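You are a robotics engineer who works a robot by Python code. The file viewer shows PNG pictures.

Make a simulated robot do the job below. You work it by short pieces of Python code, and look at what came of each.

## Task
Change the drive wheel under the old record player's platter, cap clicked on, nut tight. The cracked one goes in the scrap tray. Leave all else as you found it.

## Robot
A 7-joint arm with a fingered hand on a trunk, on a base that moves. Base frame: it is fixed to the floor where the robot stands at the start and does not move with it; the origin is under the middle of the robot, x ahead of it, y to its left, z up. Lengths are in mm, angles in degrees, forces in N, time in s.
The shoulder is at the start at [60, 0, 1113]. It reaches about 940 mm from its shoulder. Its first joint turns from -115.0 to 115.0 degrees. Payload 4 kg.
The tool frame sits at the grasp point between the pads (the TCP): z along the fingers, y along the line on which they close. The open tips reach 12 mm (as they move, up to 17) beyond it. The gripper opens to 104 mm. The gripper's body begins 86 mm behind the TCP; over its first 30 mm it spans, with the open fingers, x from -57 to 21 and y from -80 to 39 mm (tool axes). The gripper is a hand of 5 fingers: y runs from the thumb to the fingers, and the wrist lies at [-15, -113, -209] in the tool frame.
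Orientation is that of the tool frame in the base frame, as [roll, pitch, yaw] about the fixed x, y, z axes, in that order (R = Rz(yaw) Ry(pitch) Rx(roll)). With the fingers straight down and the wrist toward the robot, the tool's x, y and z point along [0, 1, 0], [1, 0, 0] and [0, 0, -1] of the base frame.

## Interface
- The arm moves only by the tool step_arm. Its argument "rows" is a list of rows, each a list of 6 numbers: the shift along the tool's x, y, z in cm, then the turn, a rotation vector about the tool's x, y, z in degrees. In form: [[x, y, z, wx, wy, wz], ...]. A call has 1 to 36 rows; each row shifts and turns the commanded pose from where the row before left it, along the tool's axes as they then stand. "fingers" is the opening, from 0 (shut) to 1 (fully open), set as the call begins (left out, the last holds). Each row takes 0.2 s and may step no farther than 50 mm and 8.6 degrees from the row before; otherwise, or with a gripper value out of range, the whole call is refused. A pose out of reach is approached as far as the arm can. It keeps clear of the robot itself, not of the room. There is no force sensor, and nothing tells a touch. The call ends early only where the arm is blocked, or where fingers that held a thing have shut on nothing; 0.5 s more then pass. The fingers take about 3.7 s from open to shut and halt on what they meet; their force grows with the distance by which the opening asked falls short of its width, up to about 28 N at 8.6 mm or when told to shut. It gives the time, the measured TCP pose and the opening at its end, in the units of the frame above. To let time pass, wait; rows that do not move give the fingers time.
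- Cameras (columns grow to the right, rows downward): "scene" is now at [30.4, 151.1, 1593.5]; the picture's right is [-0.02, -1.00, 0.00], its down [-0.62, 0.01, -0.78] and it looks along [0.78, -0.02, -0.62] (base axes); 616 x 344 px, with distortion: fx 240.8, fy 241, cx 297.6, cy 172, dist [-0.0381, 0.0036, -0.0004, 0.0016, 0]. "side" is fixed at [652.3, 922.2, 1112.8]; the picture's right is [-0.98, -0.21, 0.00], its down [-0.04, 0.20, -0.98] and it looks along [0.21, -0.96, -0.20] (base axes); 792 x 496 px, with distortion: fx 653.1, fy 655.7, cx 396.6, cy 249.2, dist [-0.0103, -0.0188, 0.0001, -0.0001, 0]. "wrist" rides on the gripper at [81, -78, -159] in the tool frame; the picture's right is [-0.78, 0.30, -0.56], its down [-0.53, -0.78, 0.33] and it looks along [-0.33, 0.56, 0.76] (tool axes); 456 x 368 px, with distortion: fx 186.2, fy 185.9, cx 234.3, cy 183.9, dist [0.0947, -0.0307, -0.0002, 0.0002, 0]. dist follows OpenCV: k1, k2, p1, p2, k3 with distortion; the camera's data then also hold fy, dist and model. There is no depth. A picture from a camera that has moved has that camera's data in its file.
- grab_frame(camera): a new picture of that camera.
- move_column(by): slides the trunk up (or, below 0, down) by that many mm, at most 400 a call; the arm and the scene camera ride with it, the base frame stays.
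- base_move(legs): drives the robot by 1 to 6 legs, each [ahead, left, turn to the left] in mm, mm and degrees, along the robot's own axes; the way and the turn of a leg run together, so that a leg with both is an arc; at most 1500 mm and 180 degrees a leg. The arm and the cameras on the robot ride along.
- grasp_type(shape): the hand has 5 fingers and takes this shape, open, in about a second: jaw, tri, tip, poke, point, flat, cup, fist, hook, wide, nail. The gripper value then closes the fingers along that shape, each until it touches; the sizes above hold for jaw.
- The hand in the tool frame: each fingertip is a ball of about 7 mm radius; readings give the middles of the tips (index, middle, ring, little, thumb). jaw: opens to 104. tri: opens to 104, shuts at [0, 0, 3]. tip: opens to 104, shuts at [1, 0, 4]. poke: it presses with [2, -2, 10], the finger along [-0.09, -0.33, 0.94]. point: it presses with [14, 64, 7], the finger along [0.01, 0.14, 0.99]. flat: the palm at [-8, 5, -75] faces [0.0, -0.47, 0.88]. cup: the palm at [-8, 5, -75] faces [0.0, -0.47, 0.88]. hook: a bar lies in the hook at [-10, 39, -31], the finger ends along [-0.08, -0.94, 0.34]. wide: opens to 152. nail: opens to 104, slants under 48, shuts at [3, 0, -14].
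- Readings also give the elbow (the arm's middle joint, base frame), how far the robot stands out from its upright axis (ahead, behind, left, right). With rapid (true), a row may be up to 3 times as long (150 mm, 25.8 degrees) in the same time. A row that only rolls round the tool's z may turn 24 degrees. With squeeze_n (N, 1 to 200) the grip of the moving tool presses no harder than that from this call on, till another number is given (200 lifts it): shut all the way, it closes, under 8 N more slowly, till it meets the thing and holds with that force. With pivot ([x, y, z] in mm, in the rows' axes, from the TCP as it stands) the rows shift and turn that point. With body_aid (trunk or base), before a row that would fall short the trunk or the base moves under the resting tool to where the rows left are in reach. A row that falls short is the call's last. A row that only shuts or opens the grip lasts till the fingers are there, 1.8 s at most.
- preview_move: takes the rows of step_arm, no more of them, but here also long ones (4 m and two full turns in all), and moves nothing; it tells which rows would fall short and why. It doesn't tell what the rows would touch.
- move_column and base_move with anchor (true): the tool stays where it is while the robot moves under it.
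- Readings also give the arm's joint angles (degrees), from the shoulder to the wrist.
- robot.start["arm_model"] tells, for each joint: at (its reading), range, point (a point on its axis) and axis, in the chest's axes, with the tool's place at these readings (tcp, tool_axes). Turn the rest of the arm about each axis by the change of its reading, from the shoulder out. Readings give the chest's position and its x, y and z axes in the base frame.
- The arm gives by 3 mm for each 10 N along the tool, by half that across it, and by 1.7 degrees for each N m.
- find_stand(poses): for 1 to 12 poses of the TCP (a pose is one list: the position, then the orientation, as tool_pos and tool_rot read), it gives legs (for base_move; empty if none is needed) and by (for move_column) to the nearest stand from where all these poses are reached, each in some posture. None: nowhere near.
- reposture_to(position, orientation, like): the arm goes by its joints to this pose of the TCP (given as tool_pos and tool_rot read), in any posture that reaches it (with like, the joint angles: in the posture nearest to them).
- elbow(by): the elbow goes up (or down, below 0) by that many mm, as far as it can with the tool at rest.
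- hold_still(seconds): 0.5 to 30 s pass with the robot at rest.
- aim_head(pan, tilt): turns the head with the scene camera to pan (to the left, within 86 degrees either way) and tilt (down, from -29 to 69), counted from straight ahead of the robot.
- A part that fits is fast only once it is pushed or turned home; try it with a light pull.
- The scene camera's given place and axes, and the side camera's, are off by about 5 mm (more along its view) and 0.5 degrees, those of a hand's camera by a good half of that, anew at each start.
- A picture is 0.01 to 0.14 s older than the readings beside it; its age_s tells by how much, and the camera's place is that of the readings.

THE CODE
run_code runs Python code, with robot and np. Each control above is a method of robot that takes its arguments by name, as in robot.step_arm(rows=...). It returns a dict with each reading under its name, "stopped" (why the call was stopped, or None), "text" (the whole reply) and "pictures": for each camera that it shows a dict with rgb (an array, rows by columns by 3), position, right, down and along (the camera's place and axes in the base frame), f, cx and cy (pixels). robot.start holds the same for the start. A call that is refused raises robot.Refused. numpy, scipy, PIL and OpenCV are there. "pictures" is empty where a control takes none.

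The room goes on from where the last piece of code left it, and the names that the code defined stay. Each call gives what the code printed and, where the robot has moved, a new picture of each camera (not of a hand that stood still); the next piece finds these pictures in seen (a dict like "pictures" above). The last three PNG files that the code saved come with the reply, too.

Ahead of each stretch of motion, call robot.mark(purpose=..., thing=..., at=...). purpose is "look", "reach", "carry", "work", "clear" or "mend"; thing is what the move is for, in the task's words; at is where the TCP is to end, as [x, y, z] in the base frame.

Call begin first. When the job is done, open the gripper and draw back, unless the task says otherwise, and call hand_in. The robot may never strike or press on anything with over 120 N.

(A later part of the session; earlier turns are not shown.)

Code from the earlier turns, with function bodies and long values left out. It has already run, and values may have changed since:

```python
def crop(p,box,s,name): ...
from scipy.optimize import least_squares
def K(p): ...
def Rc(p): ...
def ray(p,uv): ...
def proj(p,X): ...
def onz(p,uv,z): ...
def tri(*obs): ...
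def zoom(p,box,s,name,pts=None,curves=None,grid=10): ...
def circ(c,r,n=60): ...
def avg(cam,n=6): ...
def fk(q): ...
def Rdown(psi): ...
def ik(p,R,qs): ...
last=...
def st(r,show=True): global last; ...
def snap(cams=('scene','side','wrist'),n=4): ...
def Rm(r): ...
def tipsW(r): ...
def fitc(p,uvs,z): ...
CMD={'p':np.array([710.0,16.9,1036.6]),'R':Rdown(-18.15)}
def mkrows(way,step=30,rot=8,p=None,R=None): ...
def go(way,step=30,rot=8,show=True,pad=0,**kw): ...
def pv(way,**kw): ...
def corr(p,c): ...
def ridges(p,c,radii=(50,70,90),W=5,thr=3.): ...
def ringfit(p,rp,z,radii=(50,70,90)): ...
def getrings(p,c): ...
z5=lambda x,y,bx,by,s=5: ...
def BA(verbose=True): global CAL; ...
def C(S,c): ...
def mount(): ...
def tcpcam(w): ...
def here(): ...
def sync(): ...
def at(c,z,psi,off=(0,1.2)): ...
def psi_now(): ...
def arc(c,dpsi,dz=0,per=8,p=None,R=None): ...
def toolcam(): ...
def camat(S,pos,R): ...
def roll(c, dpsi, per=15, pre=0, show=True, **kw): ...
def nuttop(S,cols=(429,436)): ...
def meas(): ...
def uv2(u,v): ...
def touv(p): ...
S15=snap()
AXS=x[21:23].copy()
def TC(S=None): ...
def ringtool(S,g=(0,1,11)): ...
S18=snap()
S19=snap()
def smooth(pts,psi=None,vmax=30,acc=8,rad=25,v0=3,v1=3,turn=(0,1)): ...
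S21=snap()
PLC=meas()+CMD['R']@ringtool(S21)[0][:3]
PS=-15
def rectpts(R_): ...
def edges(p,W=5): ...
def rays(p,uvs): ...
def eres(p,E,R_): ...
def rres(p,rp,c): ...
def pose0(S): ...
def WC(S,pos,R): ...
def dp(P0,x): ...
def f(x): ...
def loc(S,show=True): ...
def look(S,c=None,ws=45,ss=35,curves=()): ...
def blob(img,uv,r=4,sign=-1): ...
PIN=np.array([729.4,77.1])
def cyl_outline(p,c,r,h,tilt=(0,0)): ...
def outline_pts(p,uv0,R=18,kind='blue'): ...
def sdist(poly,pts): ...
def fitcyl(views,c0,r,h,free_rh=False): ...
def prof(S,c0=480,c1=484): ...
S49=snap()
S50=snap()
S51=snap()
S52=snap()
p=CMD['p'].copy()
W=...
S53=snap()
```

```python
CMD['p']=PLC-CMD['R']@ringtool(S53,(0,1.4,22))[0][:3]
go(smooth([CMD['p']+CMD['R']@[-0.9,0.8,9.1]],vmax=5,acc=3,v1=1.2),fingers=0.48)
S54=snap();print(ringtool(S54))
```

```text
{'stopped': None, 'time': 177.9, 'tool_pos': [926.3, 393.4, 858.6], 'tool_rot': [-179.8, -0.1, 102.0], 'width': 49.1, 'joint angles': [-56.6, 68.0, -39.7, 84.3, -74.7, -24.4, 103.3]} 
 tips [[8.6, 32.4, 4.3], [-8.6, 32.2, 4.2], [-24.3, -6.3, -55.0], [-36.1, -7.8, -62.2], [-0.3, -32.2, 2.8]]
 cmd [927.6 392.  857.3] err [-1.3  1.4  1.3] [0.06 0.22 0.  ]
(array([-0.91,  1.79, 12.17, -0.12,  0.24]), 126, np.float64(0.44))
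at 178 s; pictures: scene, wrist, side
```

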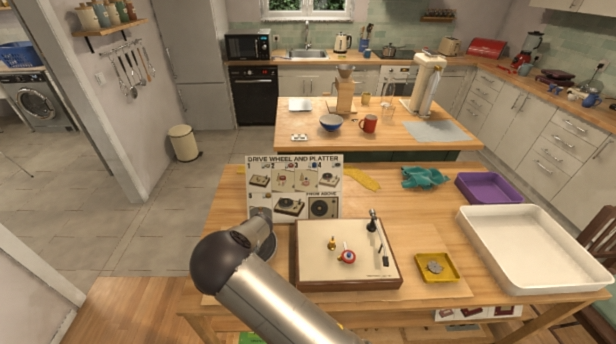

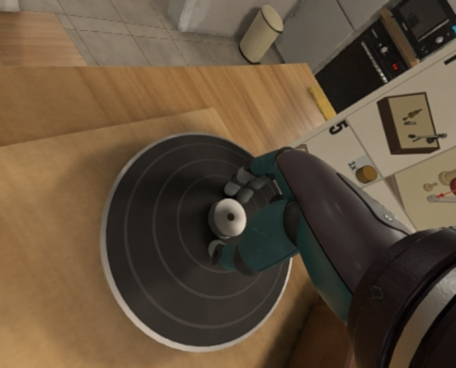

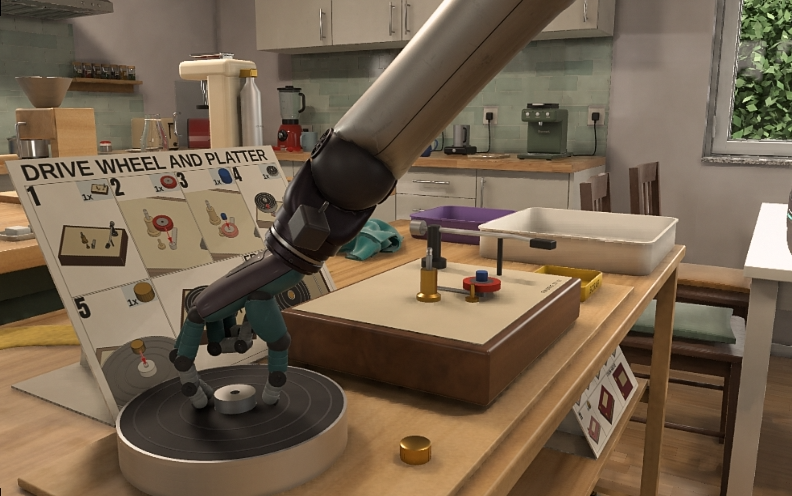

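```python
go([(CMD['p']+CMD['R']@[-0.4,0.1,0.6],None)],fingers=0.0,squeeze_n=200,pad=7)
S55=snap();print(ringtool(S55))
robot.mark(purpose='carry',thing='platter',at=[793,110,936])
p=CMD['p'].copy()
go([(p+[0,0,6],None,2),(p+[0,0,14],None,4)])
S56=snap();print(meas(),ringtool(S56));look(S56,ss=60)
```

```text
{'stopped': None, 'time': 180.6, 'tool_pos': [926.8, 391.1, 857.2], 'tool_rot': [-179.9, -0.2, 102.1], 'width': 25.8, 'joint angles': [-57.1, 68.6, -40.7, 84.3, -73.5, -25.3, 102.9]} 
 tips [[9.4, 21.1, 4.2], [-8.0, 22.8, 3.0], [-24.9, -4.6, -65.4], [-36.6, -6.4, -70.7], [1.1, -20.9, 2.8]]
 cmd [927.8 391.6 856.7] err [-1.  -0.5  0.5] [0.17 0.14 0.1 ]
(array([-0.48,  1.85, 11.27, -0.19,  0.09]), 128, np.float64(0.38))
{'stopped': None, 'time': 182.1, 'tool_pos': [927.7, 391.8, 870.4], 'tool_rot': [-179.8, -0.1, 102.1], 'width': 25.3, 'joint angles': [-57.4, 66.7, -41.0, 85.1, -76.6, -25.3, 105.2]} 
 tips [[9.4, 21.1, 4.2], [-8.0, 22.8, 3.0], [-24.9, -4.6, -65.4], [-36.6, -6.4, -70.7], [1.1, -20.9, 2.8]]
 cmd [927.8 391.6 870.7] err [-0.1  0.2 -0.3] [0.06 0.22 0.1 ]
[926.81 391.97 870.92] (array([-0.54,  1.57, 11.93, -0.02,  0.17]), 131, np.float64(0.38))
at 182 s; pictures: scene, wrist, side, a.png, b.png
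```

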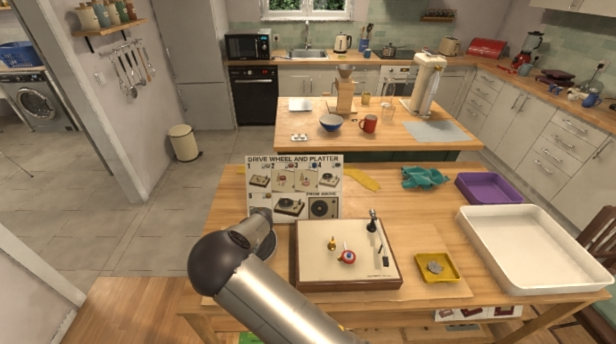

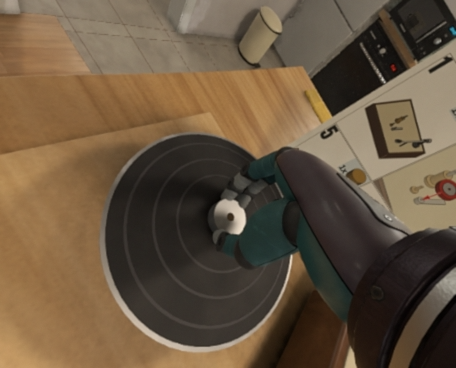

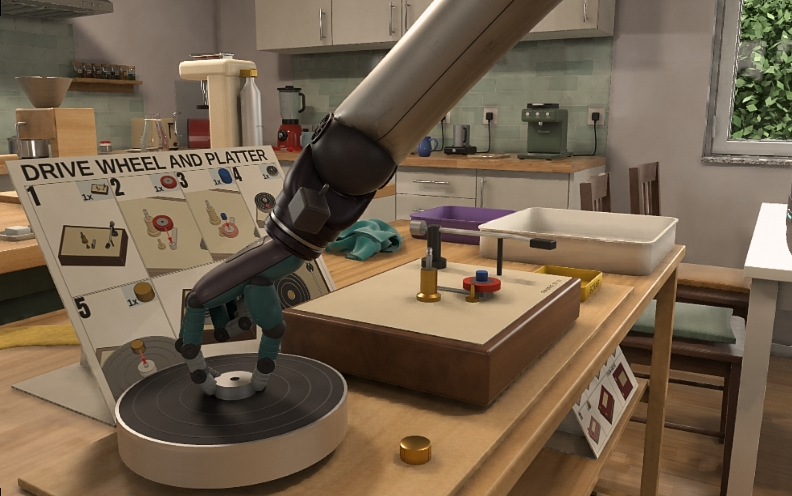

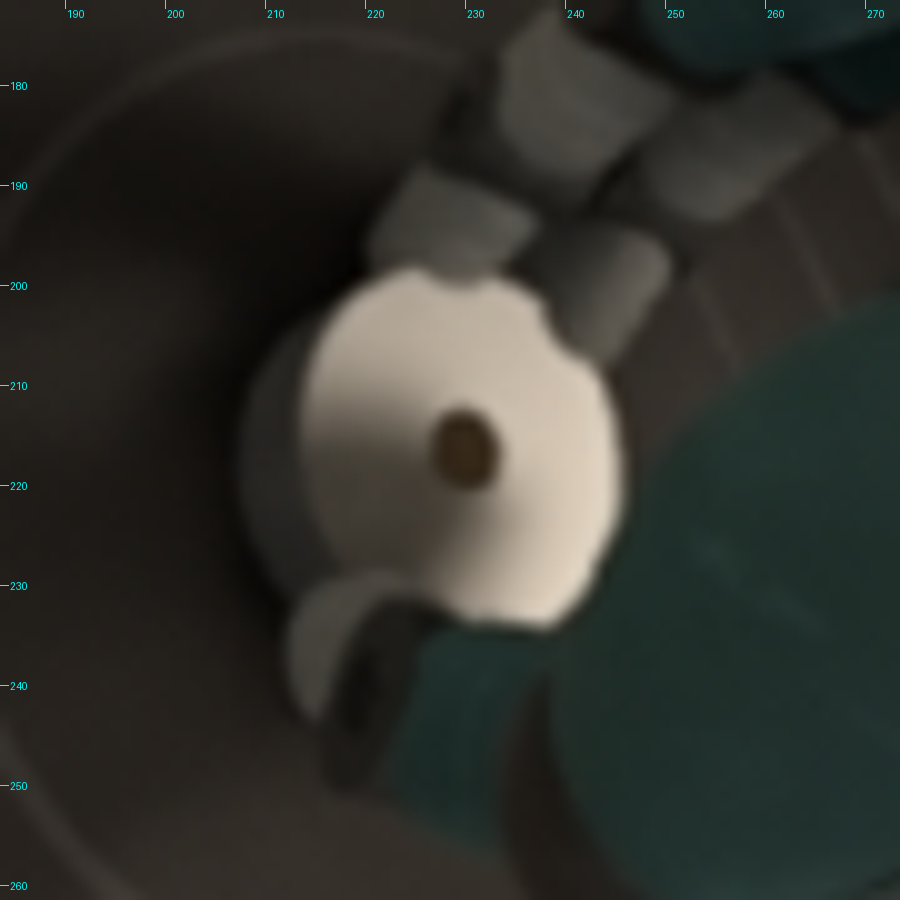

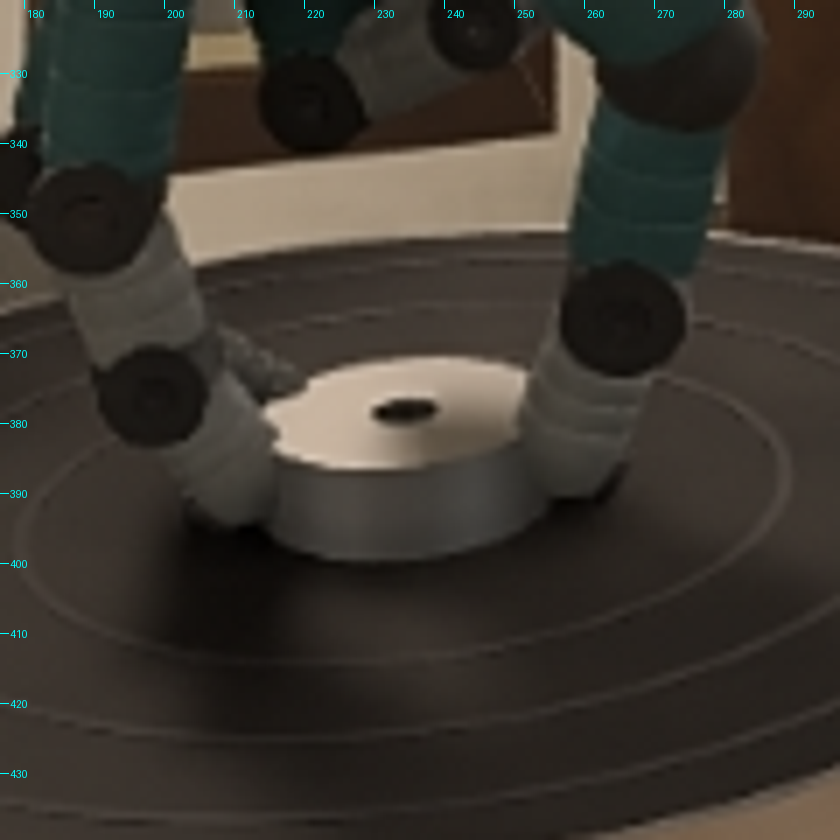

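```python
off=(-0.5,1.6);p=CMD['p'].copy()
W=smooth([[p[0],p[1],965],[*uv2(750,600),1020],at(AXS,1020,12,off),at(AXS,970,12,off)],vmax=24,acc=4,rad=16,v0=4,v1=1.5)
print(len(W));go(W,pad=2)
def plat(S):
    loc(S);x,n,e=ringtool(S);c=S['pose'][0]+S['pose'][1]@x[:3];nn=-S['pose'][1]@np.r_[np.radians(x[3:]),1]
    sd=C(S,'side');rp=ridges(sd,c,W=3)
    D=rays(sd,[u for k,u in rp]);o=sd['position'];rr=np.array([(50,70,90)[k] for k,u in rp])
    def f(y):
        X=o+D*((y[2]-o[2])/D[:,2])[:,None];return np.r_[np.linalg.norm(X[:,:2]-y[:2],axis=1)-rr,(y[1]-c[1])*20]
    s=least_squares(f,c,loss='soft_l1',f_scale=.4)
    print('in hand',x,'centre',c,'tilt',np.degrees(nn[:2]),'side',s.x,len(rp));return c
S57=snap()
for S in (S18,S19,S57): plat(S)
```

```text
25
{'stopped': None, 'time': 187.6, 'tool_pos': [793.2, 108.6, 970.8], 'tool_rot': [-179.8, -0.1, 102.0], 'width': 24.7, 'joint angles': [-31.8, 46.0, -50.2, 110.0, -82.0, -49.5, 70.9]} 
 tips [[9.4, 21.1, 4.2], [-8.0, 22.8, 3.0], [-24.9, -4.6, -65.4], [-36.6, -6.4, -70.7], [1.1, -20.9, 2.8]]
 cmd [792.5 109.9 970. ] err [ 0.7 -1.3  0.8] [0.06 0.22 0.  ]
loc [792.53 109.5  935.93] [ 0.05 -0.93 -0.05  0.01  0.   -0.07] [13 40  2 14] 0.08 [0.19 0.27 0.26]
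in hand [-0.5   1.63 11.44 -0.06  0.07] centre [794.22 109.36 924.49] tilt [-0.07 -0.06] side [794.52 109.36 924.59] 86
loc [792.84 109.29 953.64] [ 0.1  -0.58 -0.91  0.    0.02 -0.04] [14 26  0 15] 0.05 [0.22 0.31 0.31]
in hand [-0.23  1.79 12.11  0.75 -0.08] centre [794.61 109.45 941.52] tilt [ 0.38 -0.82] side [794.89 109.45 941.59] 69
loc [793.93 108.81 970.75] [ 0.87  0.03  0.3  -0.02 -0.01  0.02] [15 21  7 16] 0.07 [0.24 0.3  0.28]
in hand [-0.56  1.54 11.93 -0.29  0.43] centre [795.52 108.6  958.82] tilt [-0.28  0.14] side [795.64 108.6  958.76] 61
at 188 s; pictures: scene, wrist, side
```

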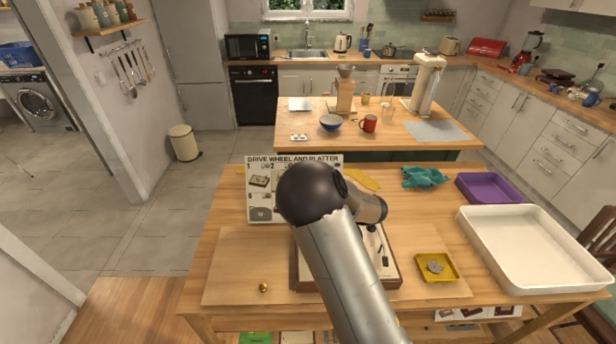

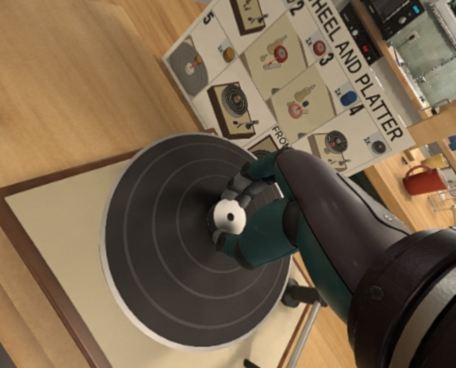

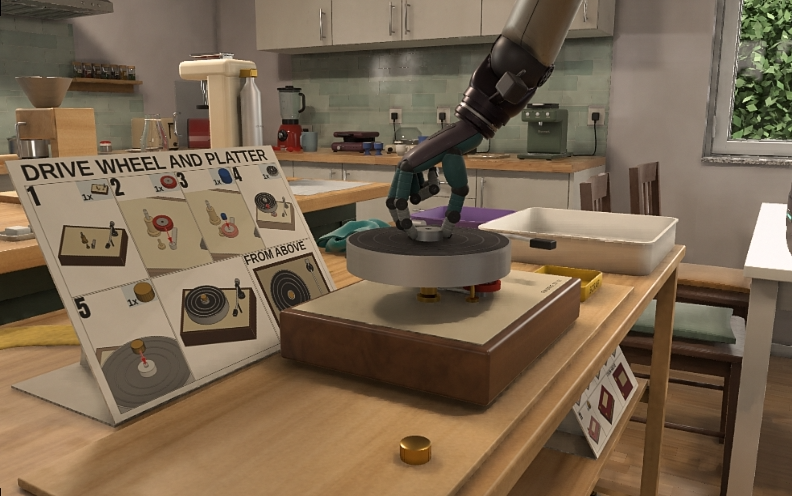

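```python
CMD['p']=S57['pose'][0].copy()
go([(CMD['p']+[-1.15,0.85,-2],None),(CMD['p']+[-1.15,0.85,-4],None)],pad=1)
S58=snap();c=plat(S58)
```

```text
{'stopped': None, 'time': 188.5, 'tool_pos': [791.5, 109.6, 967.6], 'tool_rot': [-179.8, -0.1, 102.1], 'width': 24.8, 'joint angles': [-31.6, 46.3, -49.9, 110.4, -81.3, -49.4, 70.0]} 
 tips [[9.4, 21.1, 4.2], [-8.0, 22.8, 3.0], [-24.9, -4.6, -65.4], [-36.6, -6.4, -70.7], [1.1, -20.9, 2.8]]
 cmd [792.8 109.7 966.8] err [-1.3 -0.1  0.8] [0.06 0.22 0.1 ]
loc [792.18 109.26 967.04] [-0.09 -0.32 -0.67 -0.    0.02  0.01] [16 21  8 16] 0.06 [0.21 0.31 0.29]
in hand [-0.54  1.55 11.95 -0.32  0.35] centre [793.76 109.06 955.09] tilt [-0.2  0.2] side [793.92 109.06 955.02] 72
at 189 s; pictures: scene, wrist, side
```

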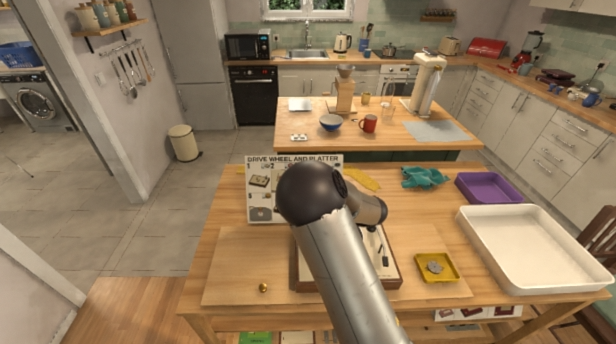

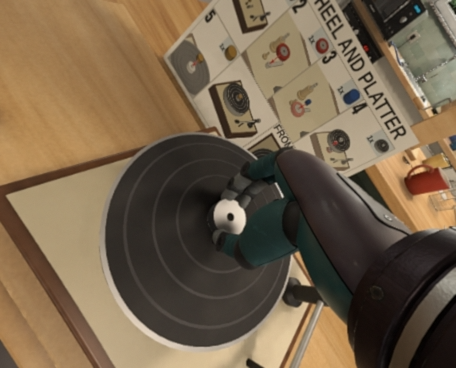

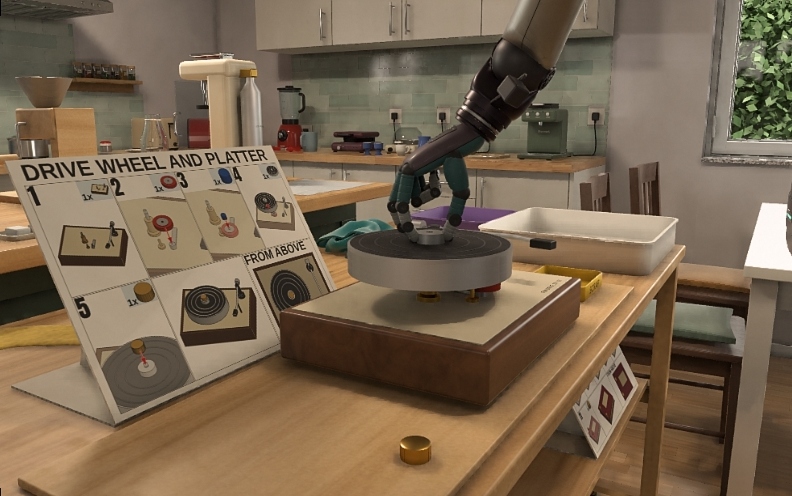

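```python
p=CMD['p']+[0.4,0.35,0]
go([(p-[0,0,1],None),(p-[0,0,9],None,1.35)])
S59=snap();c=plat(S59)
```

```text
{'stopped': None, 'time': 190.2, 'tool_pos': [791.5, 111.7, 958.8], 'tool_rot': [-179.8, -0.1, 102.1], 'width': 24.3, 'joint angles': [-31.2, 47.4, -49.0, 110.4, -79.6, -49.3, 68.7]} 
 tips [[9.4, 21.1, 4.2], [-8.0, 22.8, 3.0], [-24.9, -4.6, -65.4], [-36.6, -6.4, -70.7], [1.1, -20.9, 2.8]]
 cmd [793.2 110.  957.8] err [-1.7  1.7  1. ] [0.06 0.22 0.1 ]
loc [792.58 110.62 958.28] [ 0.71 -0.2  -0.43  0.02  0.01 -0.03] [14 24  1 16] 0.06 [0.23 0.3  0.29]
in hand [-0.62  1.7  11.98  0.07 -0.03] centre [794.33 110.38 946.29] tilt [ 0.27 -0.1 ] side [794.59 110.38 946.49] 59
at 190 s; pictures: scene, wrist, side
```

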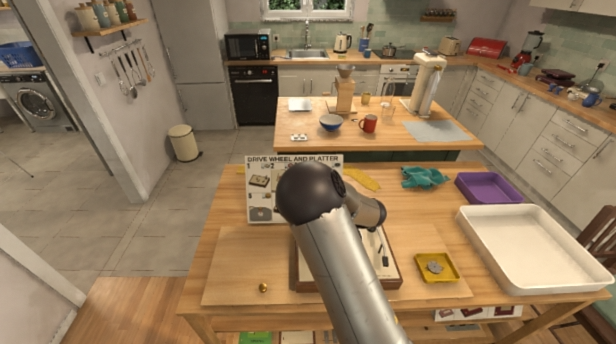

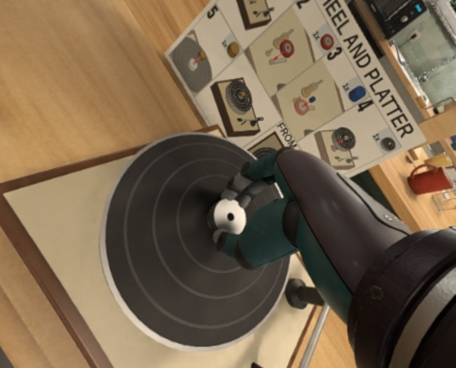

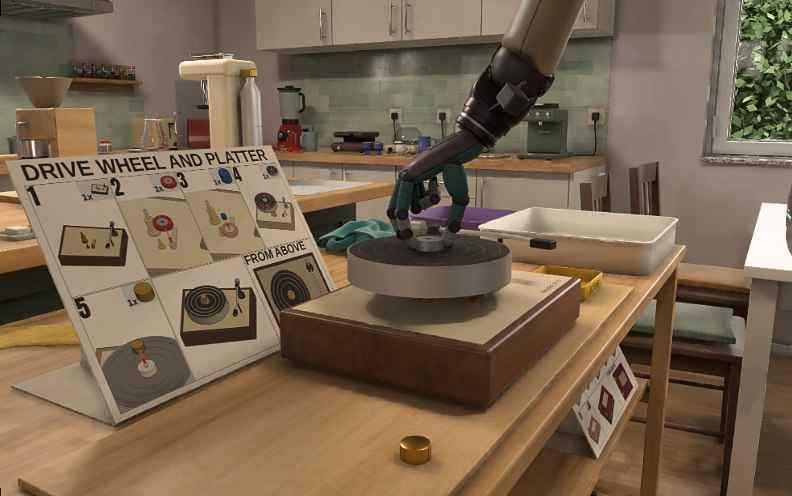

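```python
p=CMD['p']+[0,-0.5,0]
go([(p-[0,0,9],None,3),(p-[0,0,22.6],None,2)])
S60=snap();c=plat(S60);look(S60,ss=90)
```

```text
{'stopped': None, 'time': 192.9, 'tool_pos': [791.4, 110.2, 936.1], 'tool_rot': [-179.8, -0.1, 102.1], 'width': 24.3, 'joint angles': [-29.8, 50.2, -47.0, 110.3, -75.7, -49.2, 65.2]} 
 tips [[9.4, 21.1, 4.2], [-8.0, 22.8, 3.0], [-24.9, -4.6, -65.4], [-36.6, -6.4, -70.7], [0.1, -21.0, 2.9]]
 cmd [793.2 109.5 935.2] err [-1.8  0.7  0.9] [0.06 0.22 0.1 ]
loc [791.83 110.26 936.65] [ 0.37 -0.67 -0.12  0.02 -0.01 -0.07] [13 40  2 14] 0.07 [0.2  0.28 0.26]
in hand [-0.72  1.66 12.05 -0.14 -0.04] centre [793.54 109.92 924.58] tilt [0.25 0.04] side [793.79 109.92 924.68] 86
at 193 s; pictures: scene, wrist, side, a.png, b.png
```

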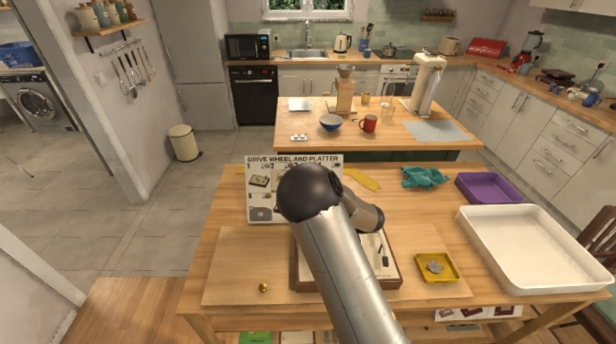

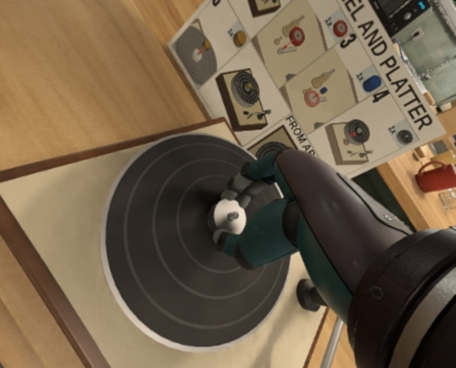

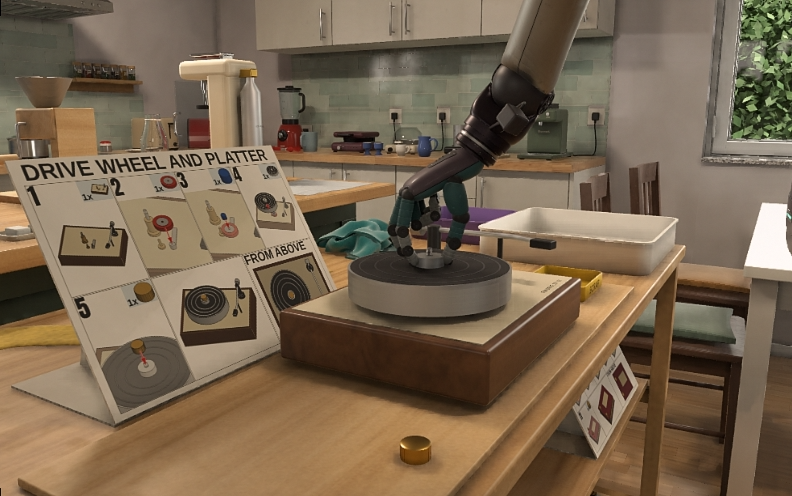

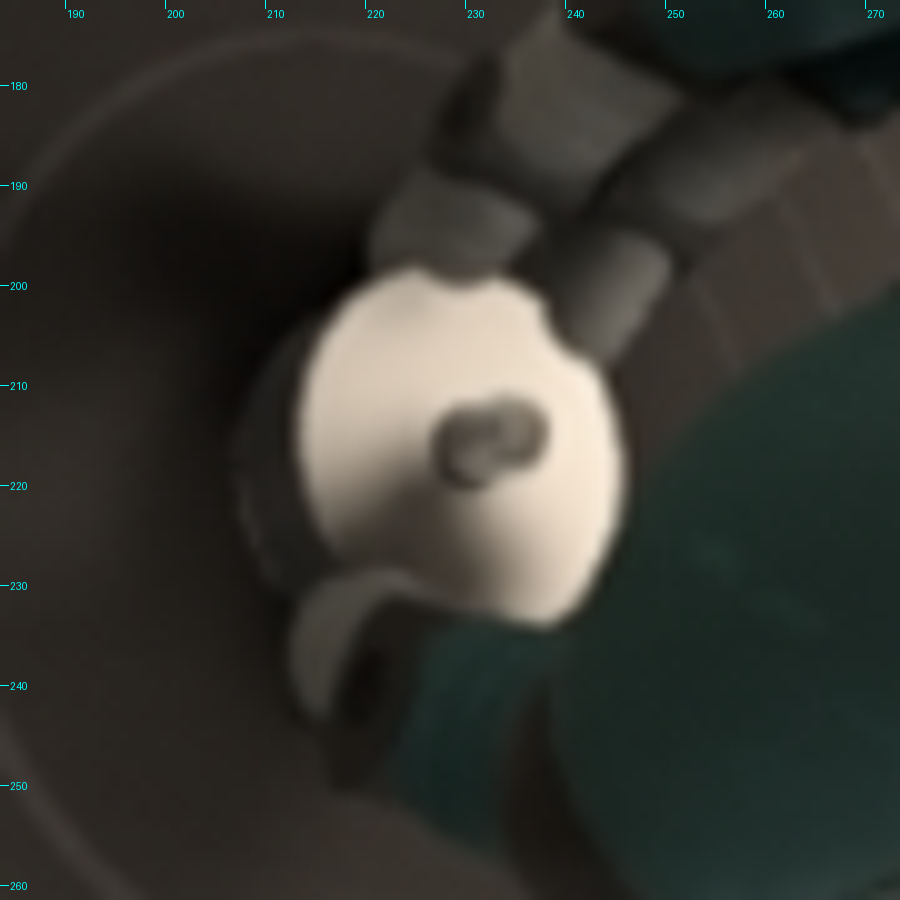

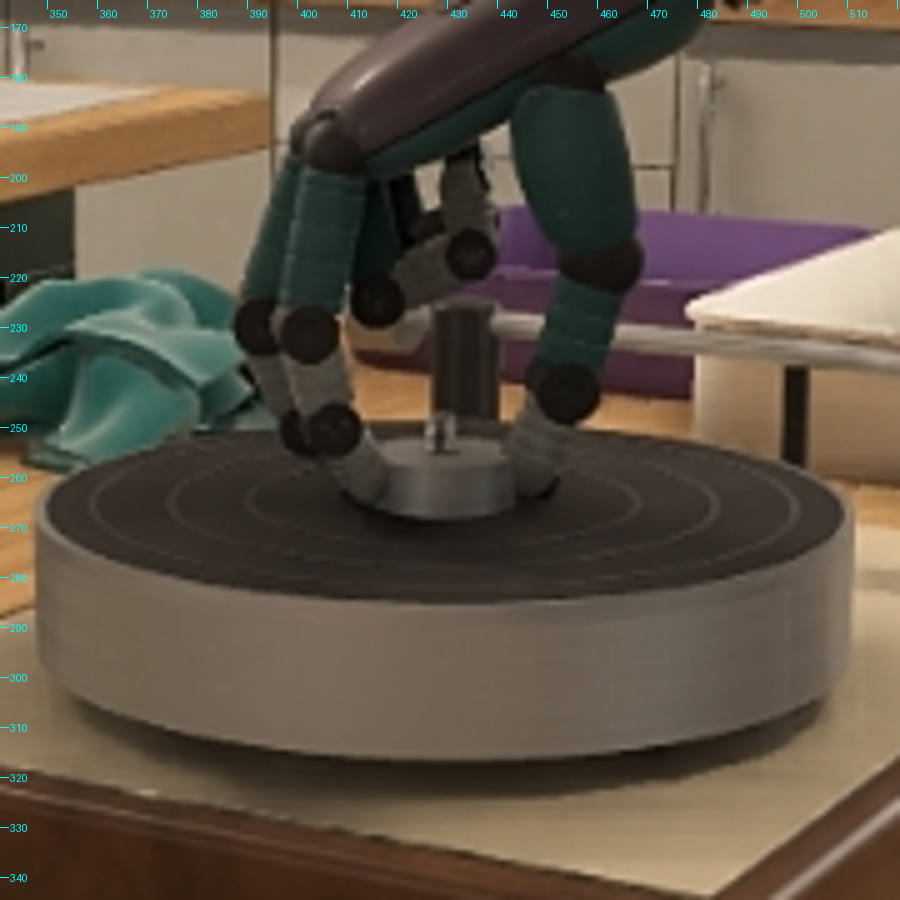

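```python
sd=C(S60,'side')
NUTC=onz(sd,(415.0,442.5),822.6);print(NUTC)
CMD['p']=S60['pose'][0].copy()-[0,0,.5];p=CMD['p'].copy()
save=dict(CMD);CMD['p']=p+[0,0,12]
W1=smooth([[p[0],p[1],985],[*uv2(640,520),975],at(NUTC,900,102,(0,2)),at(NUTC,832,102,(0,2))],psi=102,vmax=36,acc=8,rad=25,v0=8,v1=2.5,turn=(.05,.88))
CMD['p']=at(NUTC,821,102,(0,2));CMD['R']=Rdown(102)
Wp=smooth([at(NUTC,900,102,(0,2)),[*uv2(640,520),975],at(AXS,985,287,(0,2)),at(AXS,964,287,(0,2))],vmax=17,acc=5,rad=25,v0=3,v1=2)
n=len(Wp);W2=[(w[0],102+185*np.clip((i-2)/(n-5),0,1),49) for i,w in enumerate(Wp)]
CMD.update(save);print(len(W1),n)
pv(W1[1::2]+W2[1::2])
```

```text
[758.08 383.27 822.6 ]
15 26
every row is in reach
fingertips at the last pose, as now bent (base frame): [[809.0, 95.0, 960.0], [793.0, 89.0, 960.0], [769.0, 108.0, 1030.0], [757.0, 107.0, 1035.0], [788.0, 132.0, 961.0]]
at 193 s; pictures: scene, wrist, side
```

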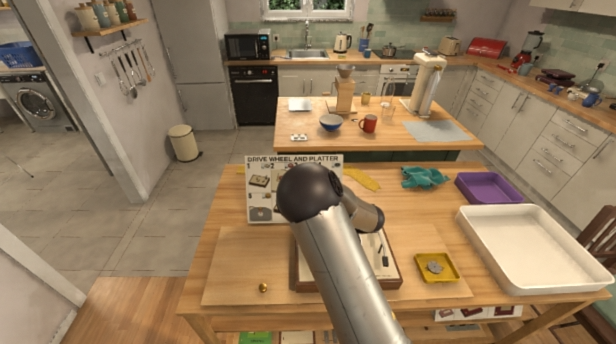

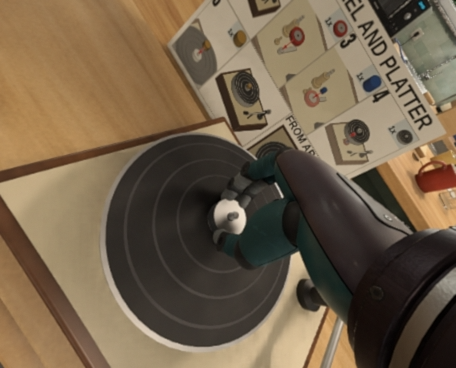

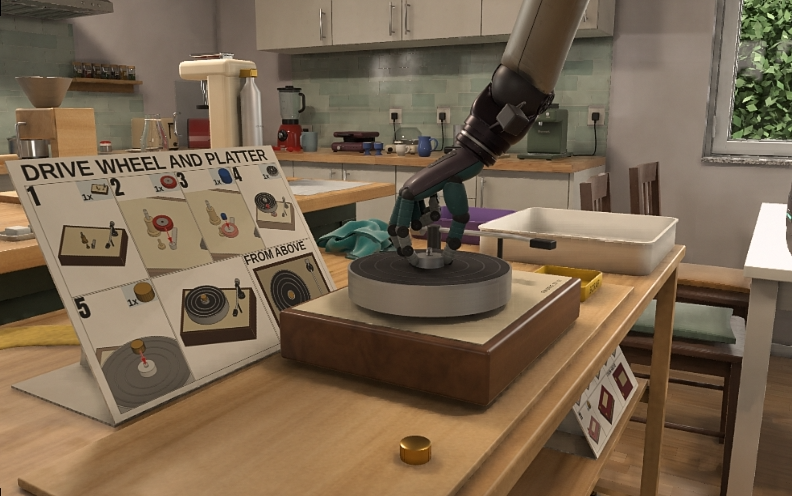

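```python
robot.mark(purpose='clear',thing='platter',at=[792,110,950])
go([(p,None),(p,None),(p+[0,0,3],None),(p+[0,0,12],None)],fingers=0.46,show=False)
robot.mark(purpose='reach',thing='nut',at=[758,381,821])
go(W1,fingers=0.42,pad=2)
S61=snap();loc(S61);print(meas());look(S61,c=NUTC,curves=[circ(NUTC,14),circ(NUTC-[0,0,14],14)])
d=np.abs(S61['side']['rgb'].astype(float)-S15['side']['rgb'])
```

```text
{'stopped': None, 'time': 198.2, 'tool_pos': [757.0, 381.0, 832.6], 'tool_rot': [-179.9, -0.3, -167.7], 'width': 44.4, 'joint angles': [-43.5, 65.2, -30.0, 90.6, -103.2, -67.3, 30.0]} 
 tips [[8.9, 29.0, 3.2], [-8.4, 28.8, 4.4], [-24.6, -6.8, -55.0], [-35.8, -8.9, -62.2], [0.4, -29.0, 3.6]]
 cmd [758.5 381.3 832. ] err [-1.5 -0.3  0.6] [-0.16  0.27  0.3 ]
Traceback (most recent call last):
  File "code38", line 46, in loc
    s=least_squares(f,np.zeros(6),loss='soft_l1');S['pose']=dp(P0,s.x);S['W']=WC(S,*S['pose'])
  File "code38", line 45, in <lambda>
    f=lambda y:np.r_[eres(WC(S,*dp(P0,y)),E,RECT)/.4,y/np.array([.6,.6,.6,.1,.1,.1])]
                     ~~~~^^^^^^^^^^^^^^^^^^^^^^^^
  File "code38", line 29, in eres
    return (rays(p,[u for k,u in E])*N[[k for k,u in E]]).sum(1)*186
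            ~~~~^^^^^^^^^^^^^^^^^^^^
  File "code38", line 26, in rays
    n=cv2.undistortPointsIter(np.array([[u] for u in uvs],float),K(p),p['dist'],None,None,(3,30,1e-9))[:,0];D=np.c_[n,np.ones(len(n))]@Rc(p);return D/np.linalg.norm(D,axis=1)[:,None]
      ~~~~~~~~~~~~~~~~~~~~~~~^^^^^^^^^^^^^^^^^^^^^^^^^^^^^^^^^^^^^^^^^^^^^^^^^^^^^^^^^^^^^^^^^^^^^^^^^
cv2.error: OpenCV(4.12.0) /io/opencv/modules/core/src/matrix_expressions.cpp:24: error: (-5:Bad argument) Matrix operand is an empty matrix. in function 'checkOperandsExist'
at 198 s; pictures: scene, wrist, side
```

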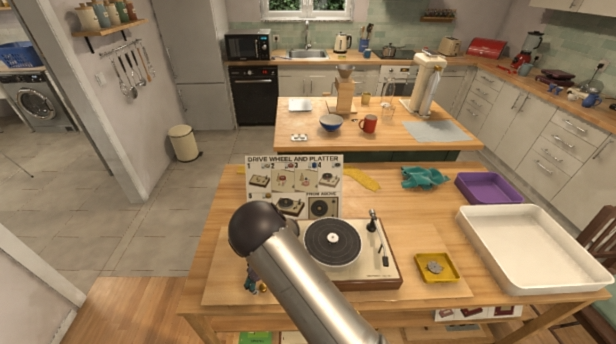

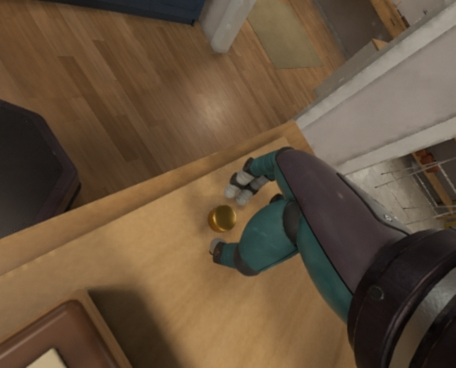

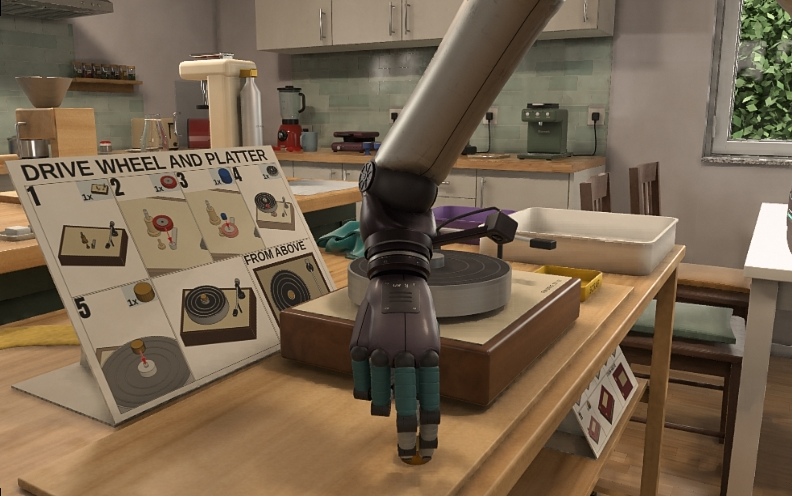

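```python
print(meas())
p=TC(S61);z=meas()[2]-822.6
g=np.array([0,2,z+7])
zoom(S61['wrist'],(195,190,255,250),15,'a.png',curves=[proj(p,circ([0,2,z],14)),proj(p,circ([0,2,z+14],14))])
```

```text
[757.61 380.94 832.88]
at 198 s; pictures: a.png
```

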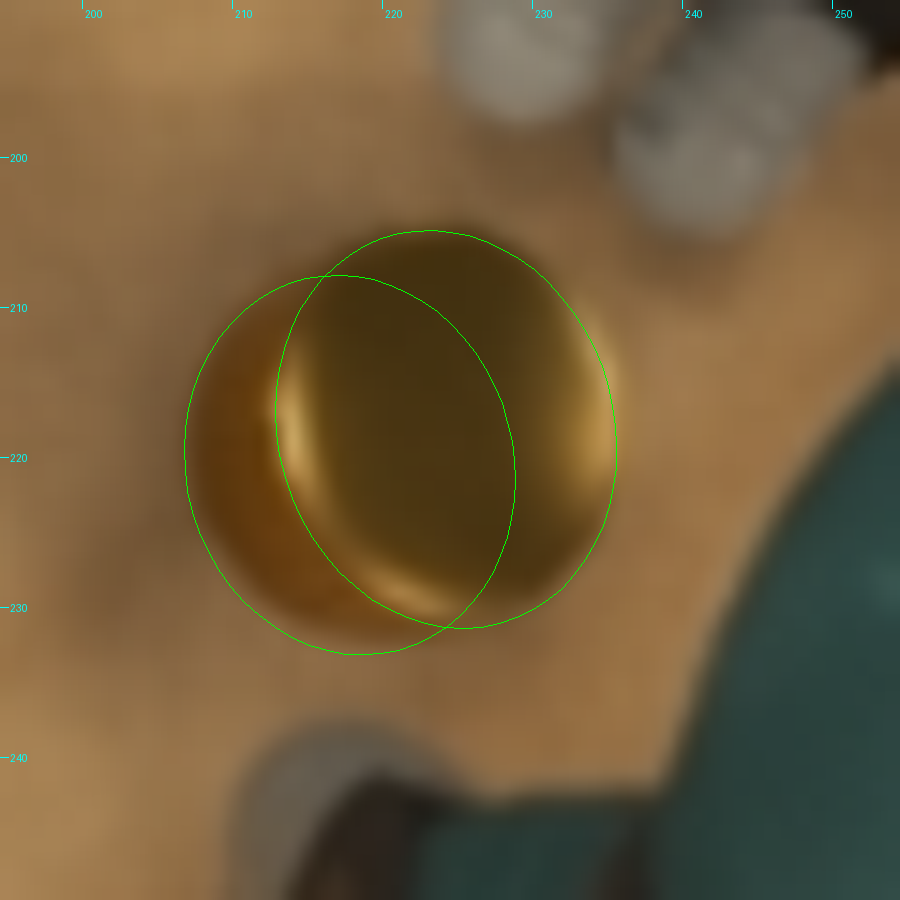

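```python
CMD['p']=meas()
go(smooth([CMD['p']+CMD['R']@[0.2,0.8,11.5]],vmax=6,acc=3,v1=1.2),fingers=0.35)
print(meas())
go([(CMD['p'],None)],fingers=0.0,squeeze_n=14)
S62=snap();print(meas());p=TC(S62);z=meas()[2]-822.6
zoom(S62['wrist'],(200,185,260,245),15,'a.png',curves=[proj(p,circ([0,2,z],14)),proj(p,circ([0,2,z+14],14))])
```

```text
{'stopped': None, 'time': 199.4, 'tool_pos': [757.4, 382.6, 821.8], 'tool_rot': [-179.9, -0.3, -167.8], 'width': 36.2, 'joint angles': [-43.2, 66.7, -29.3, 89.8, -102.5, -66.6, 29.4]} 
 tips [[9.0, 25.4, 4.4], [-9.1, 25.3, 4.5], [-24.6, -6.8, -55.0], [-37.1, -7.7, -62.0], [0.9, -26.8, 2.9]]
 cmd [757.2 381.7 821.4] err [0.2 0.9 0.4] [-0.16  0.27  0.2 ]
[756.87 381.9  821.25]
{'stopped': None, 'time': 201.0, 'tool_pos': [757.4, 382.6, 821.7], 'tool_rot': [-179.9, -0.3, -167.7], 'width': 20.1, 'joint angles': [-43.2, 66.7, -29.3, 89.8, -102.4, -66.6, 29.4]} 
 tips [[7.1, 16.8, 4.1], [-8.6, 15.7, 4.6], [-24.1, -6.8, -61.9], [-36.2, -8.4, -66.9], [-0.2, -18.1, 2.7]]
 cmd [757.2 381.7 821.4] err [0.2 0.9 0.3] [-0.16  0.27  0.3 ]
[756.84 381.9  821.19]
at 201 s; pictures: scene, wrist, side, a.png
```

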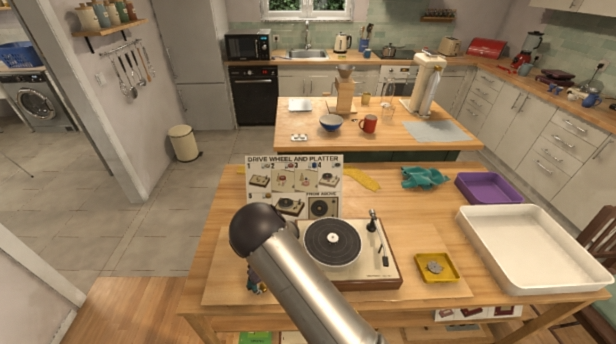

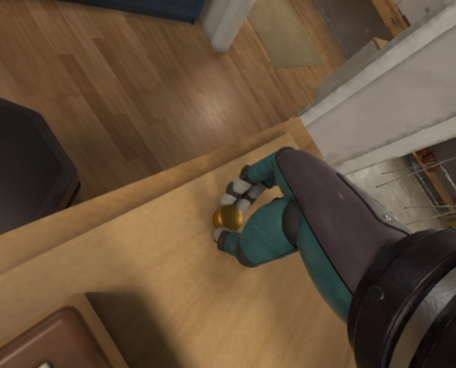

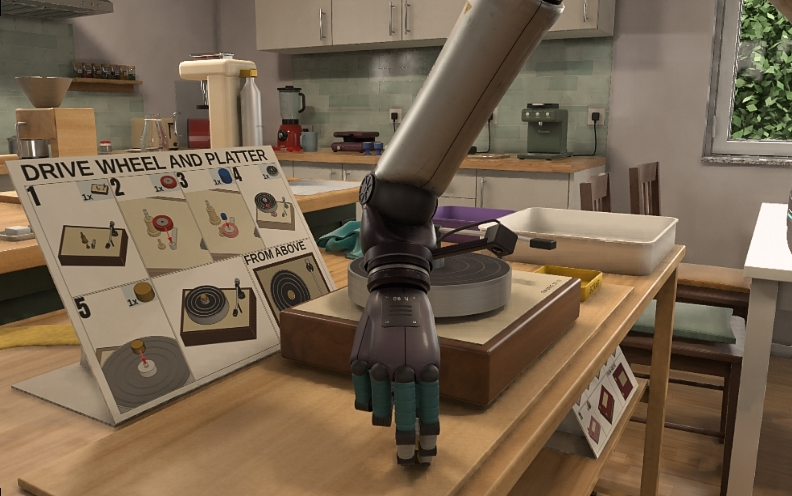

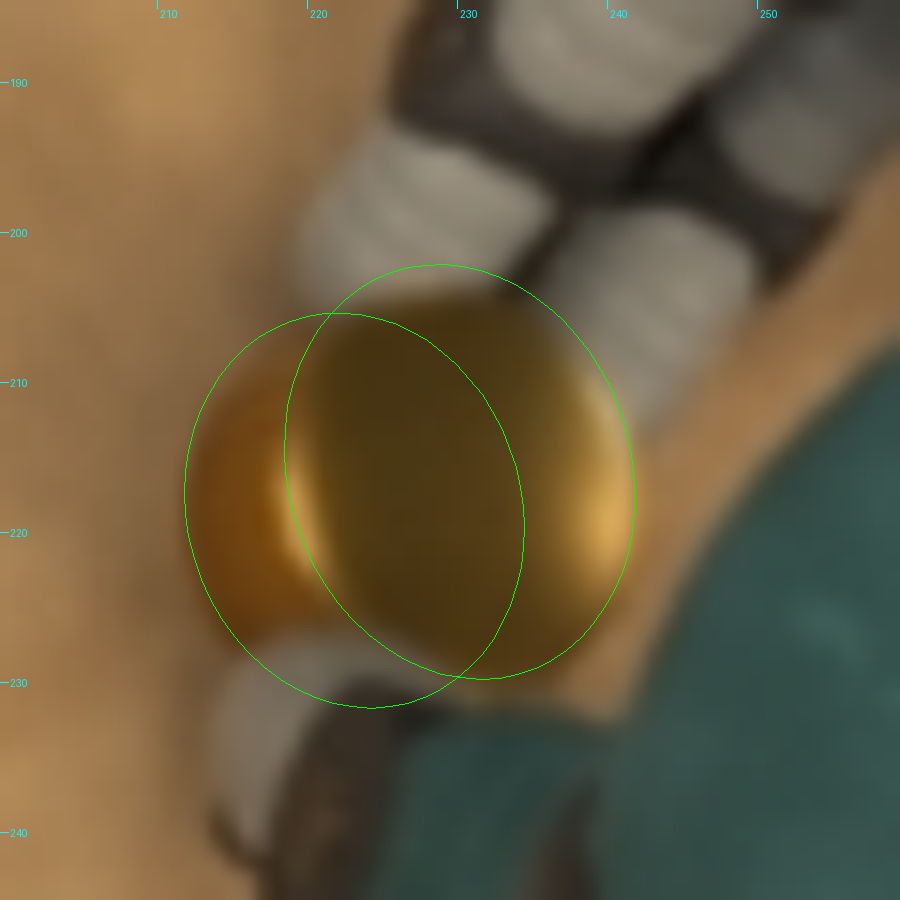

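```python
robot.mark(purpose='carry',thing='nut',at=[794,110,953])
off=(-0.6,0.8);p=CMD['p'].copy()
Wp=smooth([[p[0],p[1],905],[*uv2(640,520),975],at(AXS,985,287,off),at(AXS,964,287,off)],vmax=17,acc=5,rad=25,v0=3,v1=2)
n=len(Wp);W2=[(w[0],102+185*np.clip((i-1)/(n-4),0,1),49) for i,w in enumerate(Wp)]
go(W2,rot=8.55,pad=2)
S63=snap();loc(S63);c=S63['pose'][0]+S63['pose'][1]@[*off,5.6];print(c)
look(S63,c=c,ws=30,ss=30,curves=[circ(c+[0,0,7],14),circ(c-[0,0,7],14),circ([*AXS,947],4)])
print([l for l in last['text'].split('\n') if 'allow' in l])
```

```text
{'stopped': None, 'time': 206.7, 'tool_pos': [795.3, 112.2, 966.0], 'tool_rot': [180.0, 0.0, 17.2], 'width': 19.0, 'joint angles': [-61.6, 63.3, -67.7, 105.3, -137.8, -31.0, -140.4]} 
 tips [[8.1, 15.2, 3.9], [-8.6, 15.7, 4.6], [-25.5, -3.9, -65.5], [-37.1, -6.1, -71.2], [-0.2, -18.1, 2.7]]
 cmd [794.6 110.7 964. ] err [0.7 1.5 2. ] [-0.  -0.   0.2]
loc [795.51 110.94 964.71] [-0.01 -0.82 -1.   -0.02 -0.05  0.01] [12 30 40  2] 0.06 [0.3  0.19 0.32]
[795.18 110.   959.11]
["joints allow a turn about the tool's z of: [340.0, -40.0]"]
at 207 s; pictures: scene, wrist, side, a.png, b.png
```

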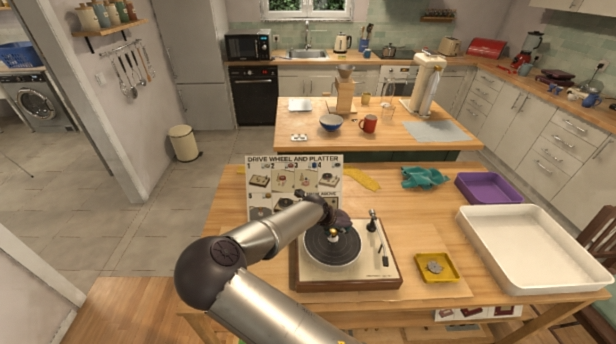

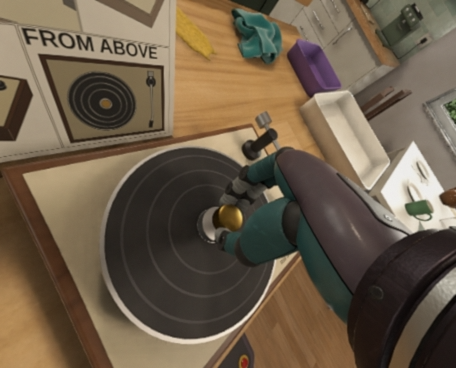

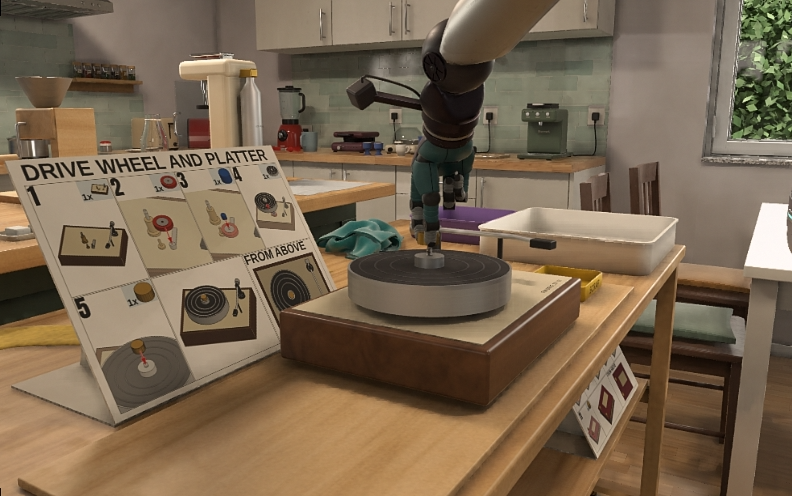

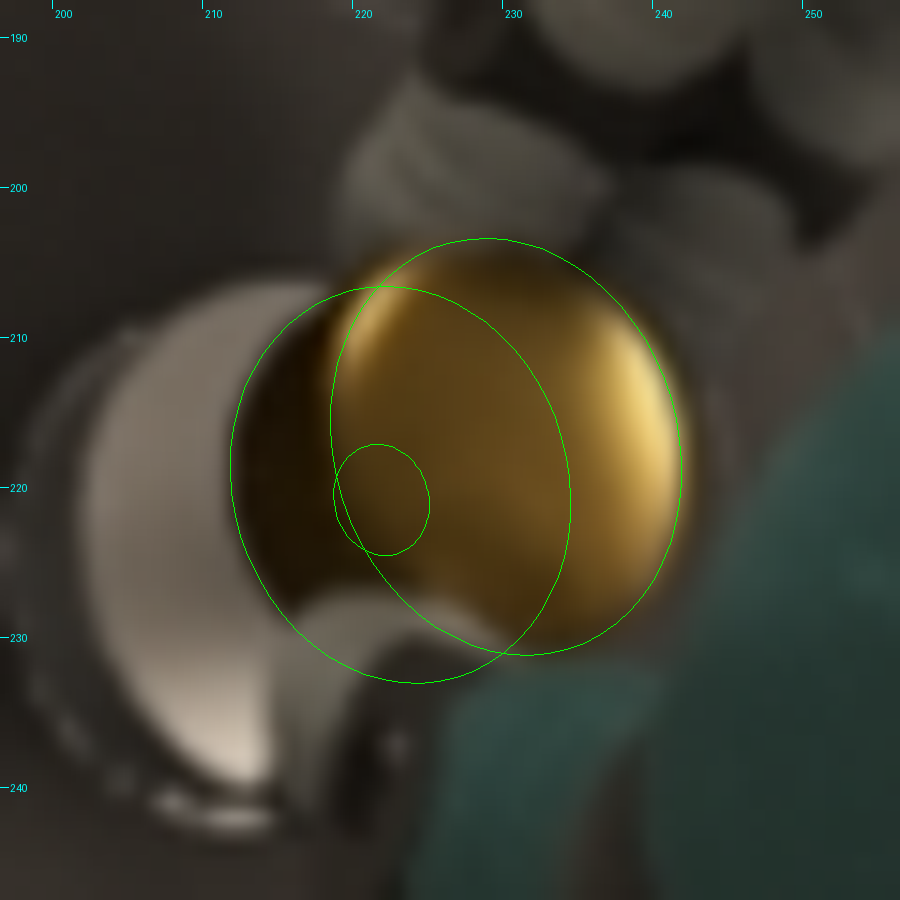

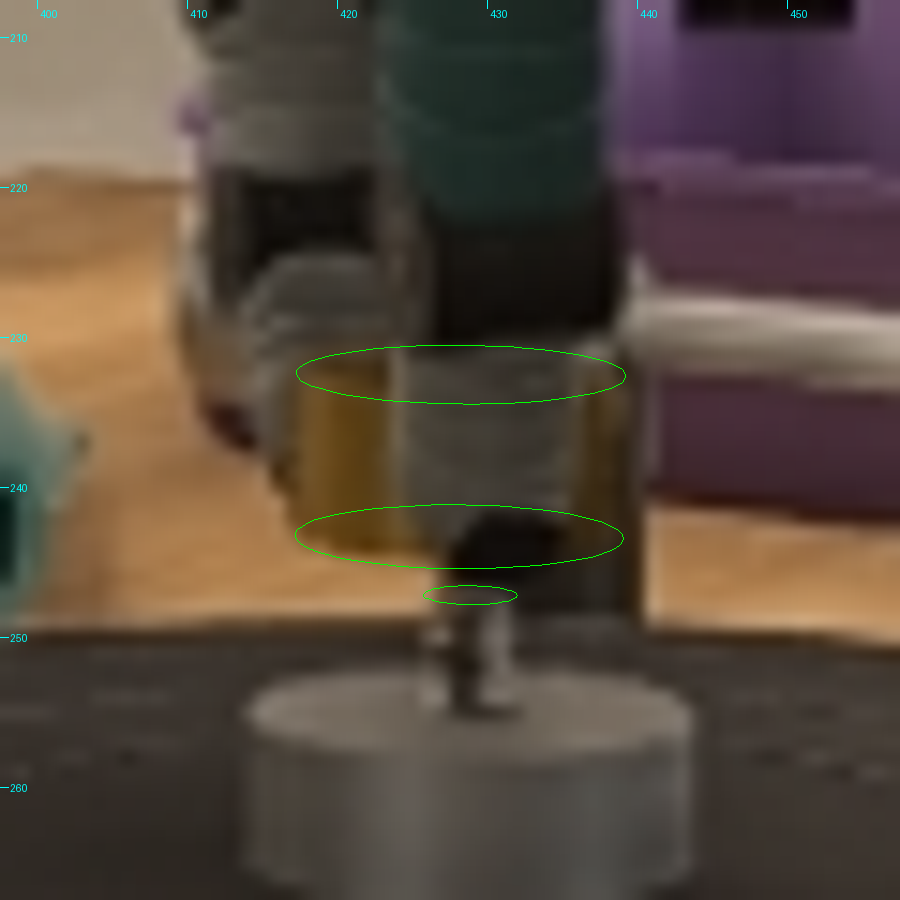

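```python
print(ringtool(S63,(0,1,40)))
CMD['p']=S63['pose'][0].copy();p=CMD['p']+[-0.7,-0.25,0]
go([(p-[0,0,3],None,1.5),([p[0],p[1],951.0],None,1.35)])
S64=snap();loc(S64);c=S64['pose'][0]+S64['pose'][1]@[*off,5.2];print(c)
look(S64,c=c,ws=30,ss=30,curves=[circ(c+[0,0,7],14),circ(c-[0,0,7],14)])
```

```text
(array([-2.02,  0.29, 39.92, -0.01,  0.02]), 133, np.float64(0.34))
{'stopped': None, 'time': 209.4, 'tool_pos': [795.6, 111.3, 956.1], 'tool_rot': [179.8, -0.2, 17.4], 'width': 19.7, 'joint angles': [-60.9, 64.1, -66.6, 104.9, -137.2, -29.9, -140.2]} 
 tips [[9.4, 13.5, 4.3], [-9.0, 15.2, 2.6], [-25.5, -3.9, -65.5], [-37.1, -6.1, -71.2], [0.3, -19.2, 2.6]]
 cmd [794.8 110.7 951. ] err [0.8 0.6 5.1] [-0.13 -0.25  0.4 ]
loc [796.97 110.57 956.24] [ 0.43 -0.26 -0.18 -0.02 -0.06  0.  ] [11 29 40  2] 0.05 [0.31 0.17 0.29]
[796.67 109.61 951.04]
at 209 s; pictures: scene, wrist, side, a.png, b.png
```

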